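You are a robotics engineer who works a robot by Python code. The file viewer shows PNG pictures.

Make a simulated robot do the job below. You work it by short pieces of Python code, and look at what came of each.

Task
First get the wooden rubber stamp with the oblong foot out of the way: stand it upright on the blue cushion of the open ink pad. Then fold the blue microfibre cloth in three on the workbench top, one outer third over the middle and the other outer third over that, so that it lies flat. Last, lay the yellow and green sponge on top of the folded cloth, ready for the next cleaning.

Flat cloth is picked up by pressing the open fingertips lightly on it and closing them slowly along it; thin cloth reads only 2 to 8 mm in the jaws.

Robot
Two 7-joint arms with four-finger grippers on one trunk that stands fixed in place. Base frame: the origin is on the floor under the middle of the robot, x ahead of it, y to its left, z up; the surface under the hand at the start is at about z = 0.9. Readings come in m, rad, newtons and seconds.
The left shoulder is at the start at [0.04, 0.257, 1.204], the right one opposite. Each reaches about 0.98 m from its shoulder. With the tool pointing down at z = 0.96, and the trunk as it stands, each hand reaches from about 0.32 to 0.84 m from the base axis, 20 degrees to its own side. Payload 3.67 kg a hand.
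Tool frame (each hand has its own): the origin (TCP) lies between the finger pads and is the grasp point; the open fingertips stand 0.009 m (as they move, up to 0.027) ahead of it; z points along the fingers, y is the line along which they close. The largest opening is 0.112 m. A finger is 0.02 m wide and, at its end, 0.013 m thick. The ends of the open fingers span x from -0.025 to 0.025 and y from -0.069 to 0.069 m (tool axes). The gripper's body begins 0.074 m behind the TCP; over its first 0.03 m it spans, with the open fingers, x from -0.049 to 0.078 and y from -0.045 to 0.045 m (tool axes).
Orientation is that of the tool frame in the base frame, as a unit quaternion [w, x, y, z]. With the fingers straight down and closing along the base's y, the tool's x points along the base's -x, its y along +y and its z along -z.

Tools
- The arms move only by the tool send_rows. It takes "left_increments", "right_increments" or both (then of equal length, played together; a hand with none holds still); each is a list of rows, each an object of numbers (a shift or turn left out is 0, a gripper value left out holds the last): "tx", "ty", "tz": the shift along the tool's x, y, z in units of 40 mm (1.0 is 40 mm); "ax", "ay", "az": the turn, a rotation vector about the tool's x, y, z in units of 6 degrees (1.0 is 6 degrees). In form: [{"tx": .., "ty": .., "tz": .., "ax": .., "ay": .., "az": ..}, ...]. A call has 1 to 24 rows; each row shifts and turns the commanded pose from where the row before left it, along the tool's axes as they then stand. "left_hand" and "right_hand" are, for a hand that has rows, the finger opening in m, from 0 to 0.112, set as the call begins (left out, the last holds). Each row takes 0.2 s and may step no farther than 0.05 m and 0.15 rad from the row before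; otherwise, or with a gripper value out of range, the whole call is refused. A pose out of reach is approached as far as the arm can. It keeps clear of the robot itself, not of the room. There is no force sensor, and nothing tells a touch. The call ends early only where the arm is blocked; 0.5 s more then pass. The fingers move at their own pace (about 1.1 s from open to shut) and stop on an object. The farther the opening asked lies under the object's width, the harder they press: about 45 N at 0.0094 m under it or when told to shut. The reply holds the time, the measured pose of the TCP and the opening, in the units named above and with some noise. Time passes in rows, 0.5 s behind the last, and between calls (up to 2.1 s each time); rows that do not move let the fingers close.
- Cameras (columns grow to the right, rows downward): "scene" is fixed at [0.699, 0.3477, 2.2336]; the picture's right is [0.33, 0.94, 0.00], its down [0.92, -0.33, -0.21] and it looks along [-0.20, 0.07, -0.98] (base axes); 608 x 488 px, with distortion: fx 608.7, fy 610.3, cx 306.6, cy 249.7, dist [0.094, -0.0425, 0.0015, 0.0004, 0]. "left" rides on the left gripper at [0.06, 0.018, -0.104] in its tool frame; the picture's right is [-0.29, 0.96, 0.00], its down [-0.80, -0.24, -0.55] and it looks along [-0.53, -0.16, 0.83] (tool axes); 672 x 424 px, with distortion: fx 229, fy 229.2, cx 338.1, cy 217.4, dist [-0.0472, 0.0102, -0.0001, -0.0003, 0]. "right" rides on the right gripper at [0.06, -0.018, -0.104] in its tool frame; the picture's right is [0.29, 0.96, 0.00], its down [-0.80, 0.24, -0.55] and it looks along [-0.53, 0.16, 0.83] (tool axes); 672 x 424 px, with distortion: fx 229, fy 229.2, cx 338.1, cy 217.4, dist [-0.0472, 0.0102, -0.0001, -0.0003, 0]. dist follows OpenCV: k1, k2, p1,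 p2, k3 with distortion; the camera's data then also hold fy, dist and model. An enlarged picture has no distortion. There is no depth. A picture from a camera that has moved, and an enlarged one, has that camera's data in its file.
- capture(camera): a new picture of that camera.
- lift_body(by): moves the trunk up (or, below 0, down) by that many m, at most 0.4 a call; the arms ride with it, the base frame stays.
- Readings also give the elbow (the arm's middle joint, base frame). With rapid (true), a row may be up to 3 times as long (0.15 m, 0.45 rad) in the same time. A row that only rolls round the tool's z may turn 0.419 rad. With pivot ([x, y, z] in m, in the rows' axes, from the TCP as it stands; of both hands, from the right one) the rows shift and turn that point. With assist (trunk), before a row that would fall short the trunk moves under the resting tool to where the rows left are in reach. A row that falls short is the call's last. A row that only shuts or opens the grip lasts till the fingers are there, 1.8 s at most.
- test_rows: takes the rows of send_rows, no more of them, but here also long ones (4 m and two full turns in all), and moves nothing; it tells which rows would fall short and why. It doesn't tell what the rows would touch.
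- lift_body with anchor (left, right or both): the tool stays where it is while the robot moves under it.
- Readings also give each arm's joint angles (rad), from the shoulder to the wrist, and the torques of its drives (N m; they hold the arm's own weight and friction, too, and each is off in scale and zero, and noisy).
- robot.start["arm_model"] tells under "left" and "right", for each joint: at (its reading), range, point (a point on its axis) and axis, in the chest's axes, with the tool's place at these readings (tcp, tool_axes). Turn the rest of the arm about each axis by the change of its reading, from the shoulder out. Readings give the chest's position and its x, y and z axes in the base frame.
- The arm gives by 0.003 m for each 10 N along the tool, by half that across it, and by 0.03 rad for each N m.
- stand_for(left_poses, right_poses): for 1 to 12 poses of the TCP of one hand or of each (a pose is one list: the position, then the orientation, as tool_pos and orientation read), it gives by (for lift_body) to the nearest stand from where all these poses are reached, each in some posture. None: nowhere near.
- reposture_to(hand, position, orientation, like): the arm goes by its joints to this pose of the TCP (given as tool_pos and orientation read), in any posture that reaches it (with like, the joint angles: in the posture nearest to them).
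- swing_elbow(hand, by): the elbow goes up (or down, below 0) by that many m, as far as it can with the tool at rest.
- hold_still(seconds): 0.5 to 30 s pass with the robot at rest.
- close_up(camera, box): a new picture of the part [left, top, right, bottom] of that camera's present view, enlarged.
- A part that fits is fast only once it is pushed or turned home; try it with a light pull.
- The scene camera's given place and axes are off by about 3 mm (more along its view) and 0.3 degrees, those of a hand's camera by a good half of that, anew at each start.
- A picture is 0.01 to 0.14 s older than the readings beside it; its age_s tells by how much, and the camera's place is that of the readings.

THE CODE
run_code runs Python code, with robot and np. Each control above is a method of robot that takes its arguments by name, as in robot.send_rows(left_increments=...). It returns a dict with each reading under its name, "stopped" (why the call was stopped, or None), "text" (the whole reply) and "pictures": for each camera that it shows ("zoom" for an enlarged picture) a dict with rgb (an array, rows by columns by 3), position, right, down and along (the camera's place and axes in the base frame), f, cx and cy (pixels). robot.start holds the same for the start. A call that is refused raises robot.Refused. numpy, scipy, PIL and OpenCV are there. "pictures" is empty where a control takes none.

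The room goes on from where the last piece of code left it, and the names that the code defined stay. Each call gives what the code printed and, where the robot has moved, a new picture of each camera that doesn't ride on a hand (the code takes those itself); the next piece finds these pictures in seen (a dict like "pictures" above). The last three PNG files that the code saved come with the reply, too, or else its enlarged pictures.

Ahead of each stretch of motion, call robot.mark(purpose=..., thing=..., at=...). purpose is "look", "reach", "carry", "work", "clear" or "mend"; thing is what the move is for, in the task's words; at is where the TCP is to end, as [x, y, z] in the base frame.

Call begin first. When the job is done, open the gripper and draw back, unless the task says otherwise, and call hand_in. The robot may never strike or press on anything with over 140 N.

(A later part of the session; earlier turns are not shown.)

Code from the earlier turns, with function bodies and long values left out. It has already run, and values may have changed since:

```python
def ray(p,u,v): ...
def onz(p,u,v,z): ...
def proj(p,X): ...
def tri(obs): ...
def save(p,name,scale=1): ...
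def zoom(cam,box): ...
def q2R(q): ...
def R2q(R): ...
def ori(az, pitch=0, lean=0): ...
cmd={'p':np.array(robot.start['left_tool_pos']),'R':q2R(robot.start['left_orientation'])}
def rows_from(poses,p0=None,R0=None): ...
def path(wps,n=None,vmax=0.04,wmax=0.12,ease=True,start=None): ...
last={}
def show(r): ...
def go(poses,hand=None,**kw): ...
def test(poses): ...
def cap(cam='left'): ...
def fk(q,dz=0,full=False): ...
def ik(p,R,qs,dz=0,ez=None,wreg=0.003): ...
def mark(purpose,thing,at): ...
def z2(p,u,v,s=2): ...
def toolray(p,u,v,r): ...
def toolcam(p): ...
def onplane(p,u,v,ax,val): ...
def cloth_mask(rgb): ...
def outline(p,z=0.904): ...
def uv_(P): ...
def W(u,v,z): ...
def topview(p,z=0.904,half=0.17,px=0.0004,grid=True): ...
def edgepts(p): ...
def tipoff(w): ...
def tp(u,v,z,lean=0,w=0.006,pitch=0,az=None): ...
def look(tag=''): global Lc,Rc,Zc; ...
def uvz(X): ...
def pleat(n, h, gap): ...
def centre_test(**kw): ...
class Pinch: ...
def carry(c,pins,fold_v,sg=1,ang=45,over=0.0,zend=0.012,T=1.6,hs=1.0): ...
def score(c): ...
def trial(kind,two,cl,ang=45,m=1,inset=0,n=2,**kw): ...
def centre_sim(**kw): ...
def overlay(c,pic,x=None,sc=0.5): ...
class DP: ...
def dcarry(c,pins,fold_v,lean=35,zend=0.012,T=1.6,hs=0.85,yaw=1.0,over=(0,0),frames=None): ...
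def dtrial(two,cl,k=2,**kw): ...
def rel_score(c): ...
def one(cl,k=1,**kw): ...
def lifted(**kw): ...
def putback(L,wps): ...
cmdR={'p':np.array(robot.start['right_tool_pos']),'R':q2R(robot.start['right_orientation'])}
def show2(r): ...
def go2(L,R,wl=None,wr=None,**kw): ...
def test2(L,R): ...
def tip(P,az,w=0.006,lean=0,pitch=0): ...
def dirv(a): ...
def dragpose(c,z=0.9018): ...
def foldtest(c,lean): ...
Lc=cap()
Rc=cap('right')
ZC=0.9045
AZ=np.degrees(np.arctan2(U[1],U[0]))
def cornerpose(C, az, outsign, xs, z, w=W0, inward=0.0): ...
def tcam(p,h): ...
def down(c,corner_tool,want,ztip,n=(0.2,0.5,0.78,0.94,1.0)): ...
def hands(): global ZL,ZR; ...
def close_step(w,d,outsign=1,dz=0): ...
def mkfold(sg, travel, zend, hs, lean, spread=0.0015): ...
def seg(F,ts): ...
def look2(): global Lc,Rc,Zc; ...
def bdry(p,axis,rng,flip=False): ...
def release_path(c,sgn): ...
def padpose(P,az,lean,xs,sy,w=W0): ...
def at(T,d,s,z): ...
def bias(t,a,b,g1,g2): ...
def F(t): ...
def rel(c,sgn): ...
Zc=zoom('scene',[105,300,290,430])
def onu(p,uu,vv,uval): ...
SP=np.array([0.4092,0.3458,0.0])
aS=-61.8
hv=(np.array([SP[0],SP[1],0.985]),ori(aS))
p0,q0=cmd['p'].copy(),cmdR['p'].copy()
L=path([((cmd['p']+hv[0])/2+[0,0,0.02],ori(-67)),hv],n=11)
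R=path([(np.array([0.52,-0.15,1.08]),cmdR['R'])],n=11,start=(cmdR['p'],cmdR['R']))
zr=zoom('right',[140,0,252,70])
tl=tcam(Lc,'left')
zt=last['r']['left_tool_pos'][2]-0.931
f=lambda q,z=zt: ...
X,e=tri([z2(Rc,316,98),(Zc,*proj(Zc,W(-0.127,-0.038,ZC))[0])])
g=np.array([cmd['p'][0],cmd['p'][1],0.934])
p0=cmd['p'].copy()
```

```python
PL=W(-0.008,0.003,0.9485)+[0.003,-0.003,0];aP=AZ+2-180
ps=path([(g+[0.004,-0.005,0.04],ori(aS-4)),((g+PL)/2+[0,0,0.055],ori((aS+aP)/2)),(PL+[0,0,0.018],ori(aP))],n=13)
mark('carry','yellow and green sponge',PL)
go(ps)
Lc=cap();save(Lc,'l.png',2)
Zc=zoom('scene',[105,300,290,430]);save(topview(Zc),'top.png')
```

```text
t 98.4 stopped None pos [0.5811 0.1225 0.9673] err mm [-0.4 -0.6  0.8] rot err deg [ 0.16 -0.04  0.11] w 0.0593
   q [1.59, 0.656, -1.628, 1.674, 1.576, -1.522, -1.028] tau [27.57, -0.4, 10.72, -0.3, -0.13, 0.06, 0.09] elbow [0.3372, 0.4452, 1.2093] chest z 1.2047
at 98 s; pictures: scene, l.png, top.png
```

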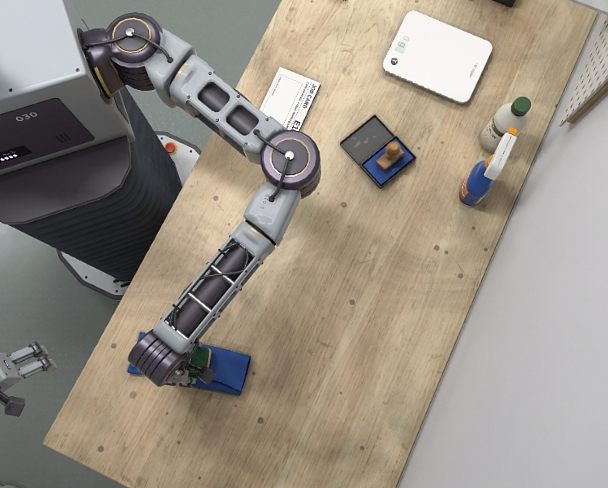

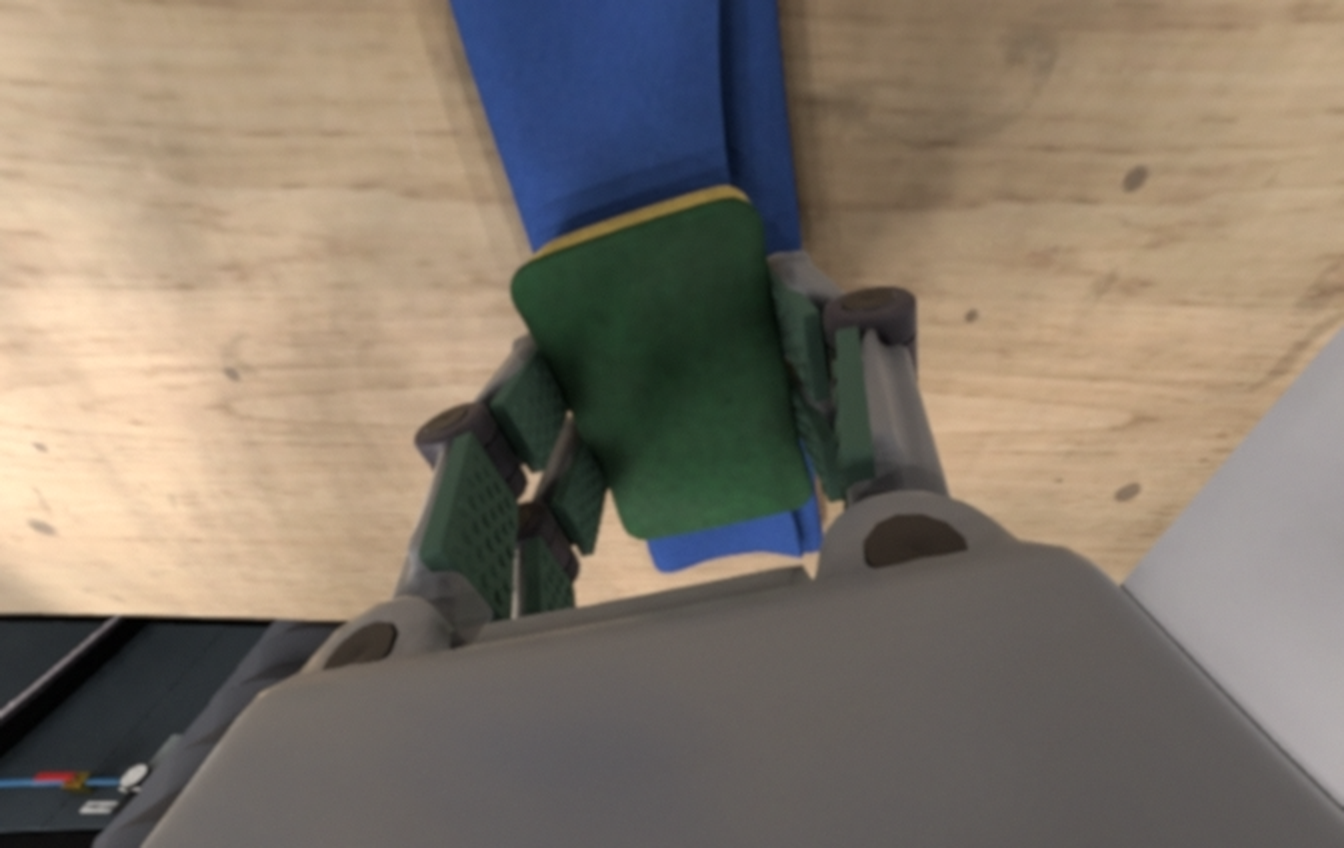

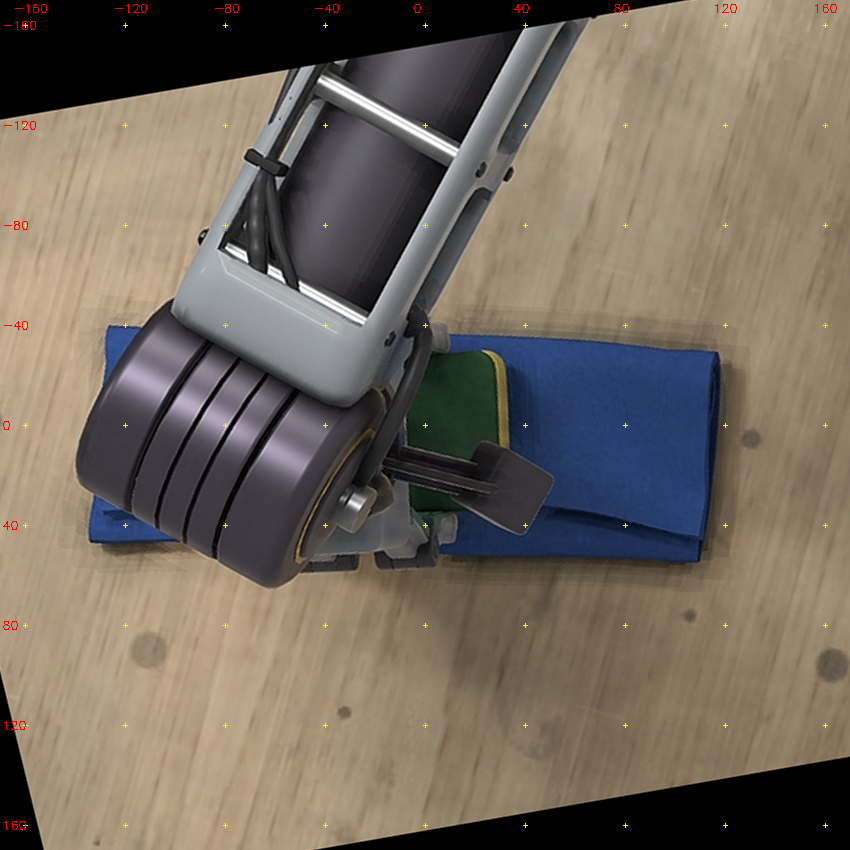

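```python
p0=cmd['p'].copy();e_=np.array([PL[0],PL[1],0.9468])
go([(p0+(e_-p0)*s,cmd['R']) for s in (0.3,0.65,0.9,1.0)])
rest=np.array([0.50,0.36,1.09])
mark('clear','yellow and green sponge',rest)
ps=[(e_+[0,0,0.001],cmd['R']),(e_+[0,0,0.004],cmd['R'])]+path([(e_+[0,0.002,0.05],cmd['R']),(rest,ori(-95))],n=10,start=(e_+[0,0,0.004],cmd['R']))
go(ps,hand=0.112)
Zc=zoom('scene',[115,315,265,410]);save(Zc,'z1.png',2)
save(cap(),'l.png',2)
zp=zoom('scene',[330,105,435,200]);save(zp,'z2.png',1.5)
```

```text
t 99.5 stopped None pos [0.5827 0.1216 0.9474] err mm [ 1.2 -1.5  0.6] rot err deg [ 0.16 -0.04  0.11] w 0.0593
   q [1.562, 0.651, -1.637, 1.667, 1.552, -1.497, -1.028] tau [25.82, -0.69, 9.76, -0.16, -0.06, 0.17, 0.0] elbow [0.3406, 0.4441, 1.2019] chest z 1.2047
Traceback (most recent call last):
  File "code74", line 7, in <module>
    go(ps,hand=0.112)
    ~~^^^^^^^^^^^^^^^
  File "code5", line 40, in go
    r=robot.send_rows(left_increments=rows,**kw)
Refused: row 10 steps farther than a row can; nothing moved
at 100 s; pictures: scene
```

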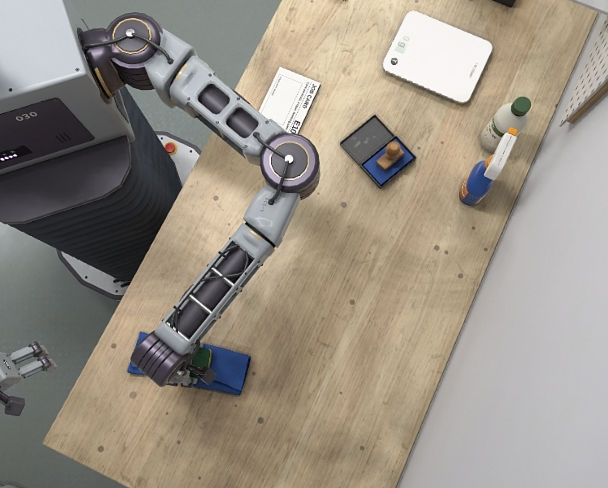

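```python
rest=np.array([0.52,0.32,1.08])
mark('clear','yellow and green sponge',rest)
ps=[(e_+[0,0,0.001],cmd['R']),(e_+[0,0,0.004],cmd['R'])]+path([(e_+[0,0.002,0.05],cmd['R']),(rest,ori(-100))],n=12,start=(e_+[0,0,0.004],cmd['R']))
print(max(np.linalg.norm([r['tx'],r['ty'],r['tz']])*0.04 for r in rows_from(ps)))
go(ps,hand=0.112)
Zc=zoom('scene',[115,315,265,410]);save(Zc,'z1.png',2)
save(cap(),'l.png',2)
zp=zoom('scene',[330,105,435,200]);save(zp,'z2.png',1.5)
```

```text
0.03730445747087958
t 103.1 stopped None pos [0.5188 0.3199 1.0806] err mm [-1.2 -0.1  0.6] rot err deg [-0.06  0.25  0.02] w 0.112
   q [1.74, 1.162, -1.524, 1.908, 1.702, -1.737, -0.986] tau [21.4, -3.45, 10.17, -1.63, -0.07, -0.04, 0.08] elbow [0.2066, 0.5628, 1.2331] chest z 1.2038
at 103 s; pictures: scene, z1.png, l.png, z2.png
```

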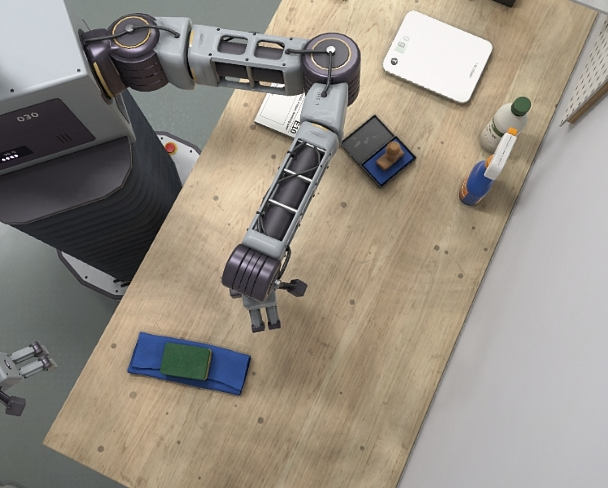

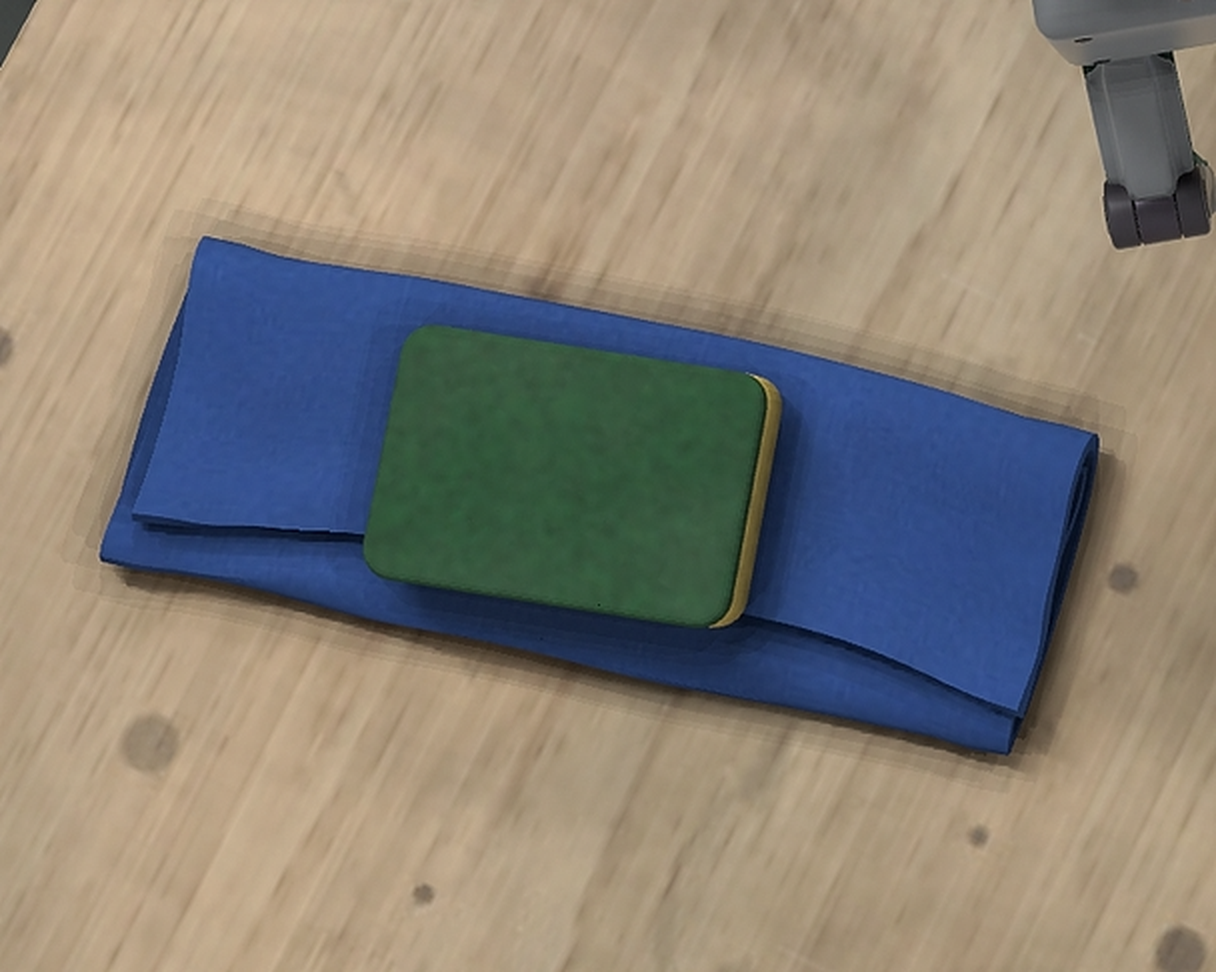

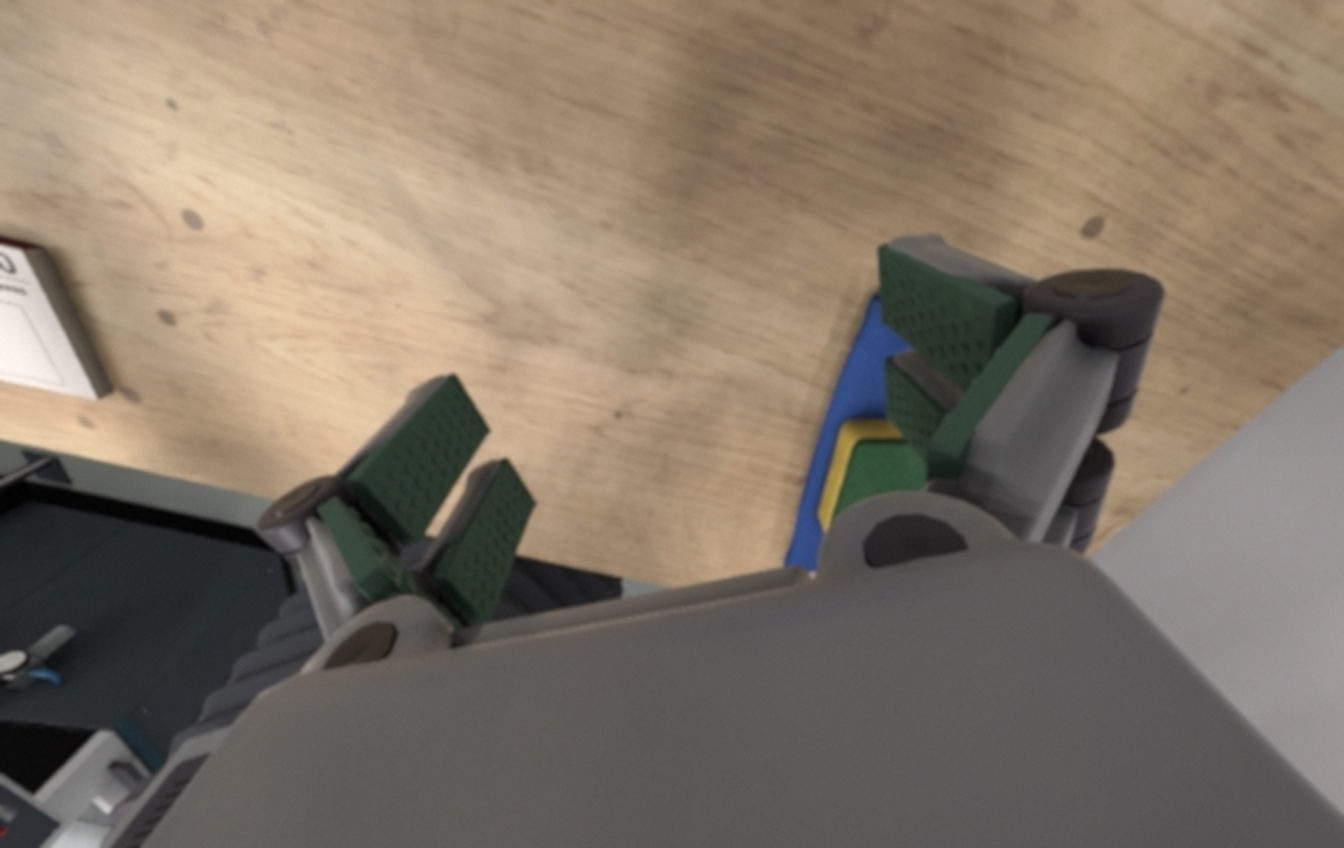

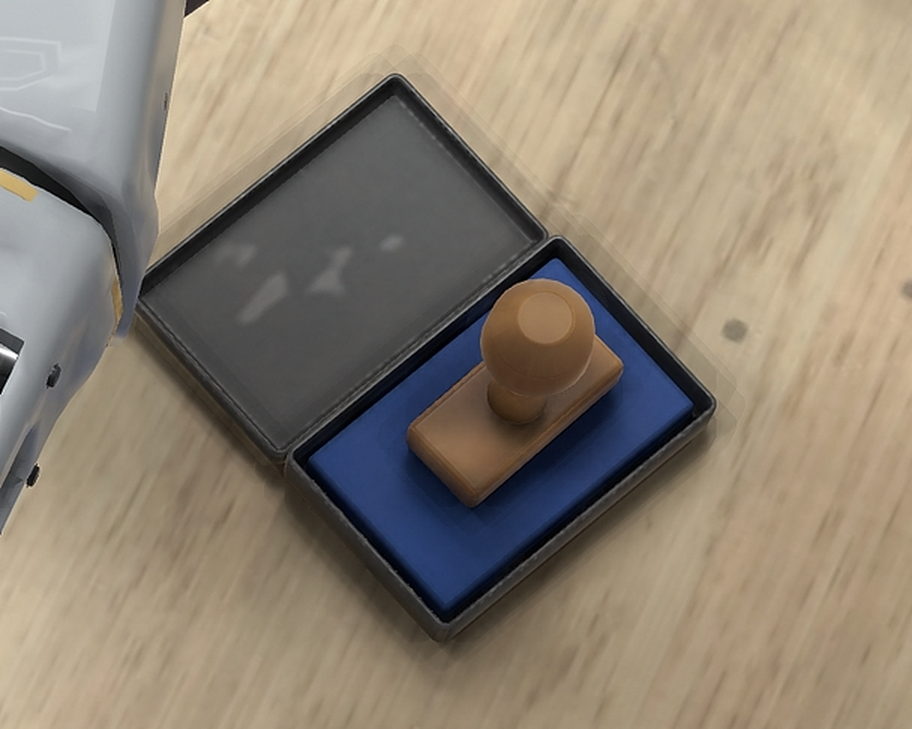

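Request:
hand_in()

```text
Handed in.
```

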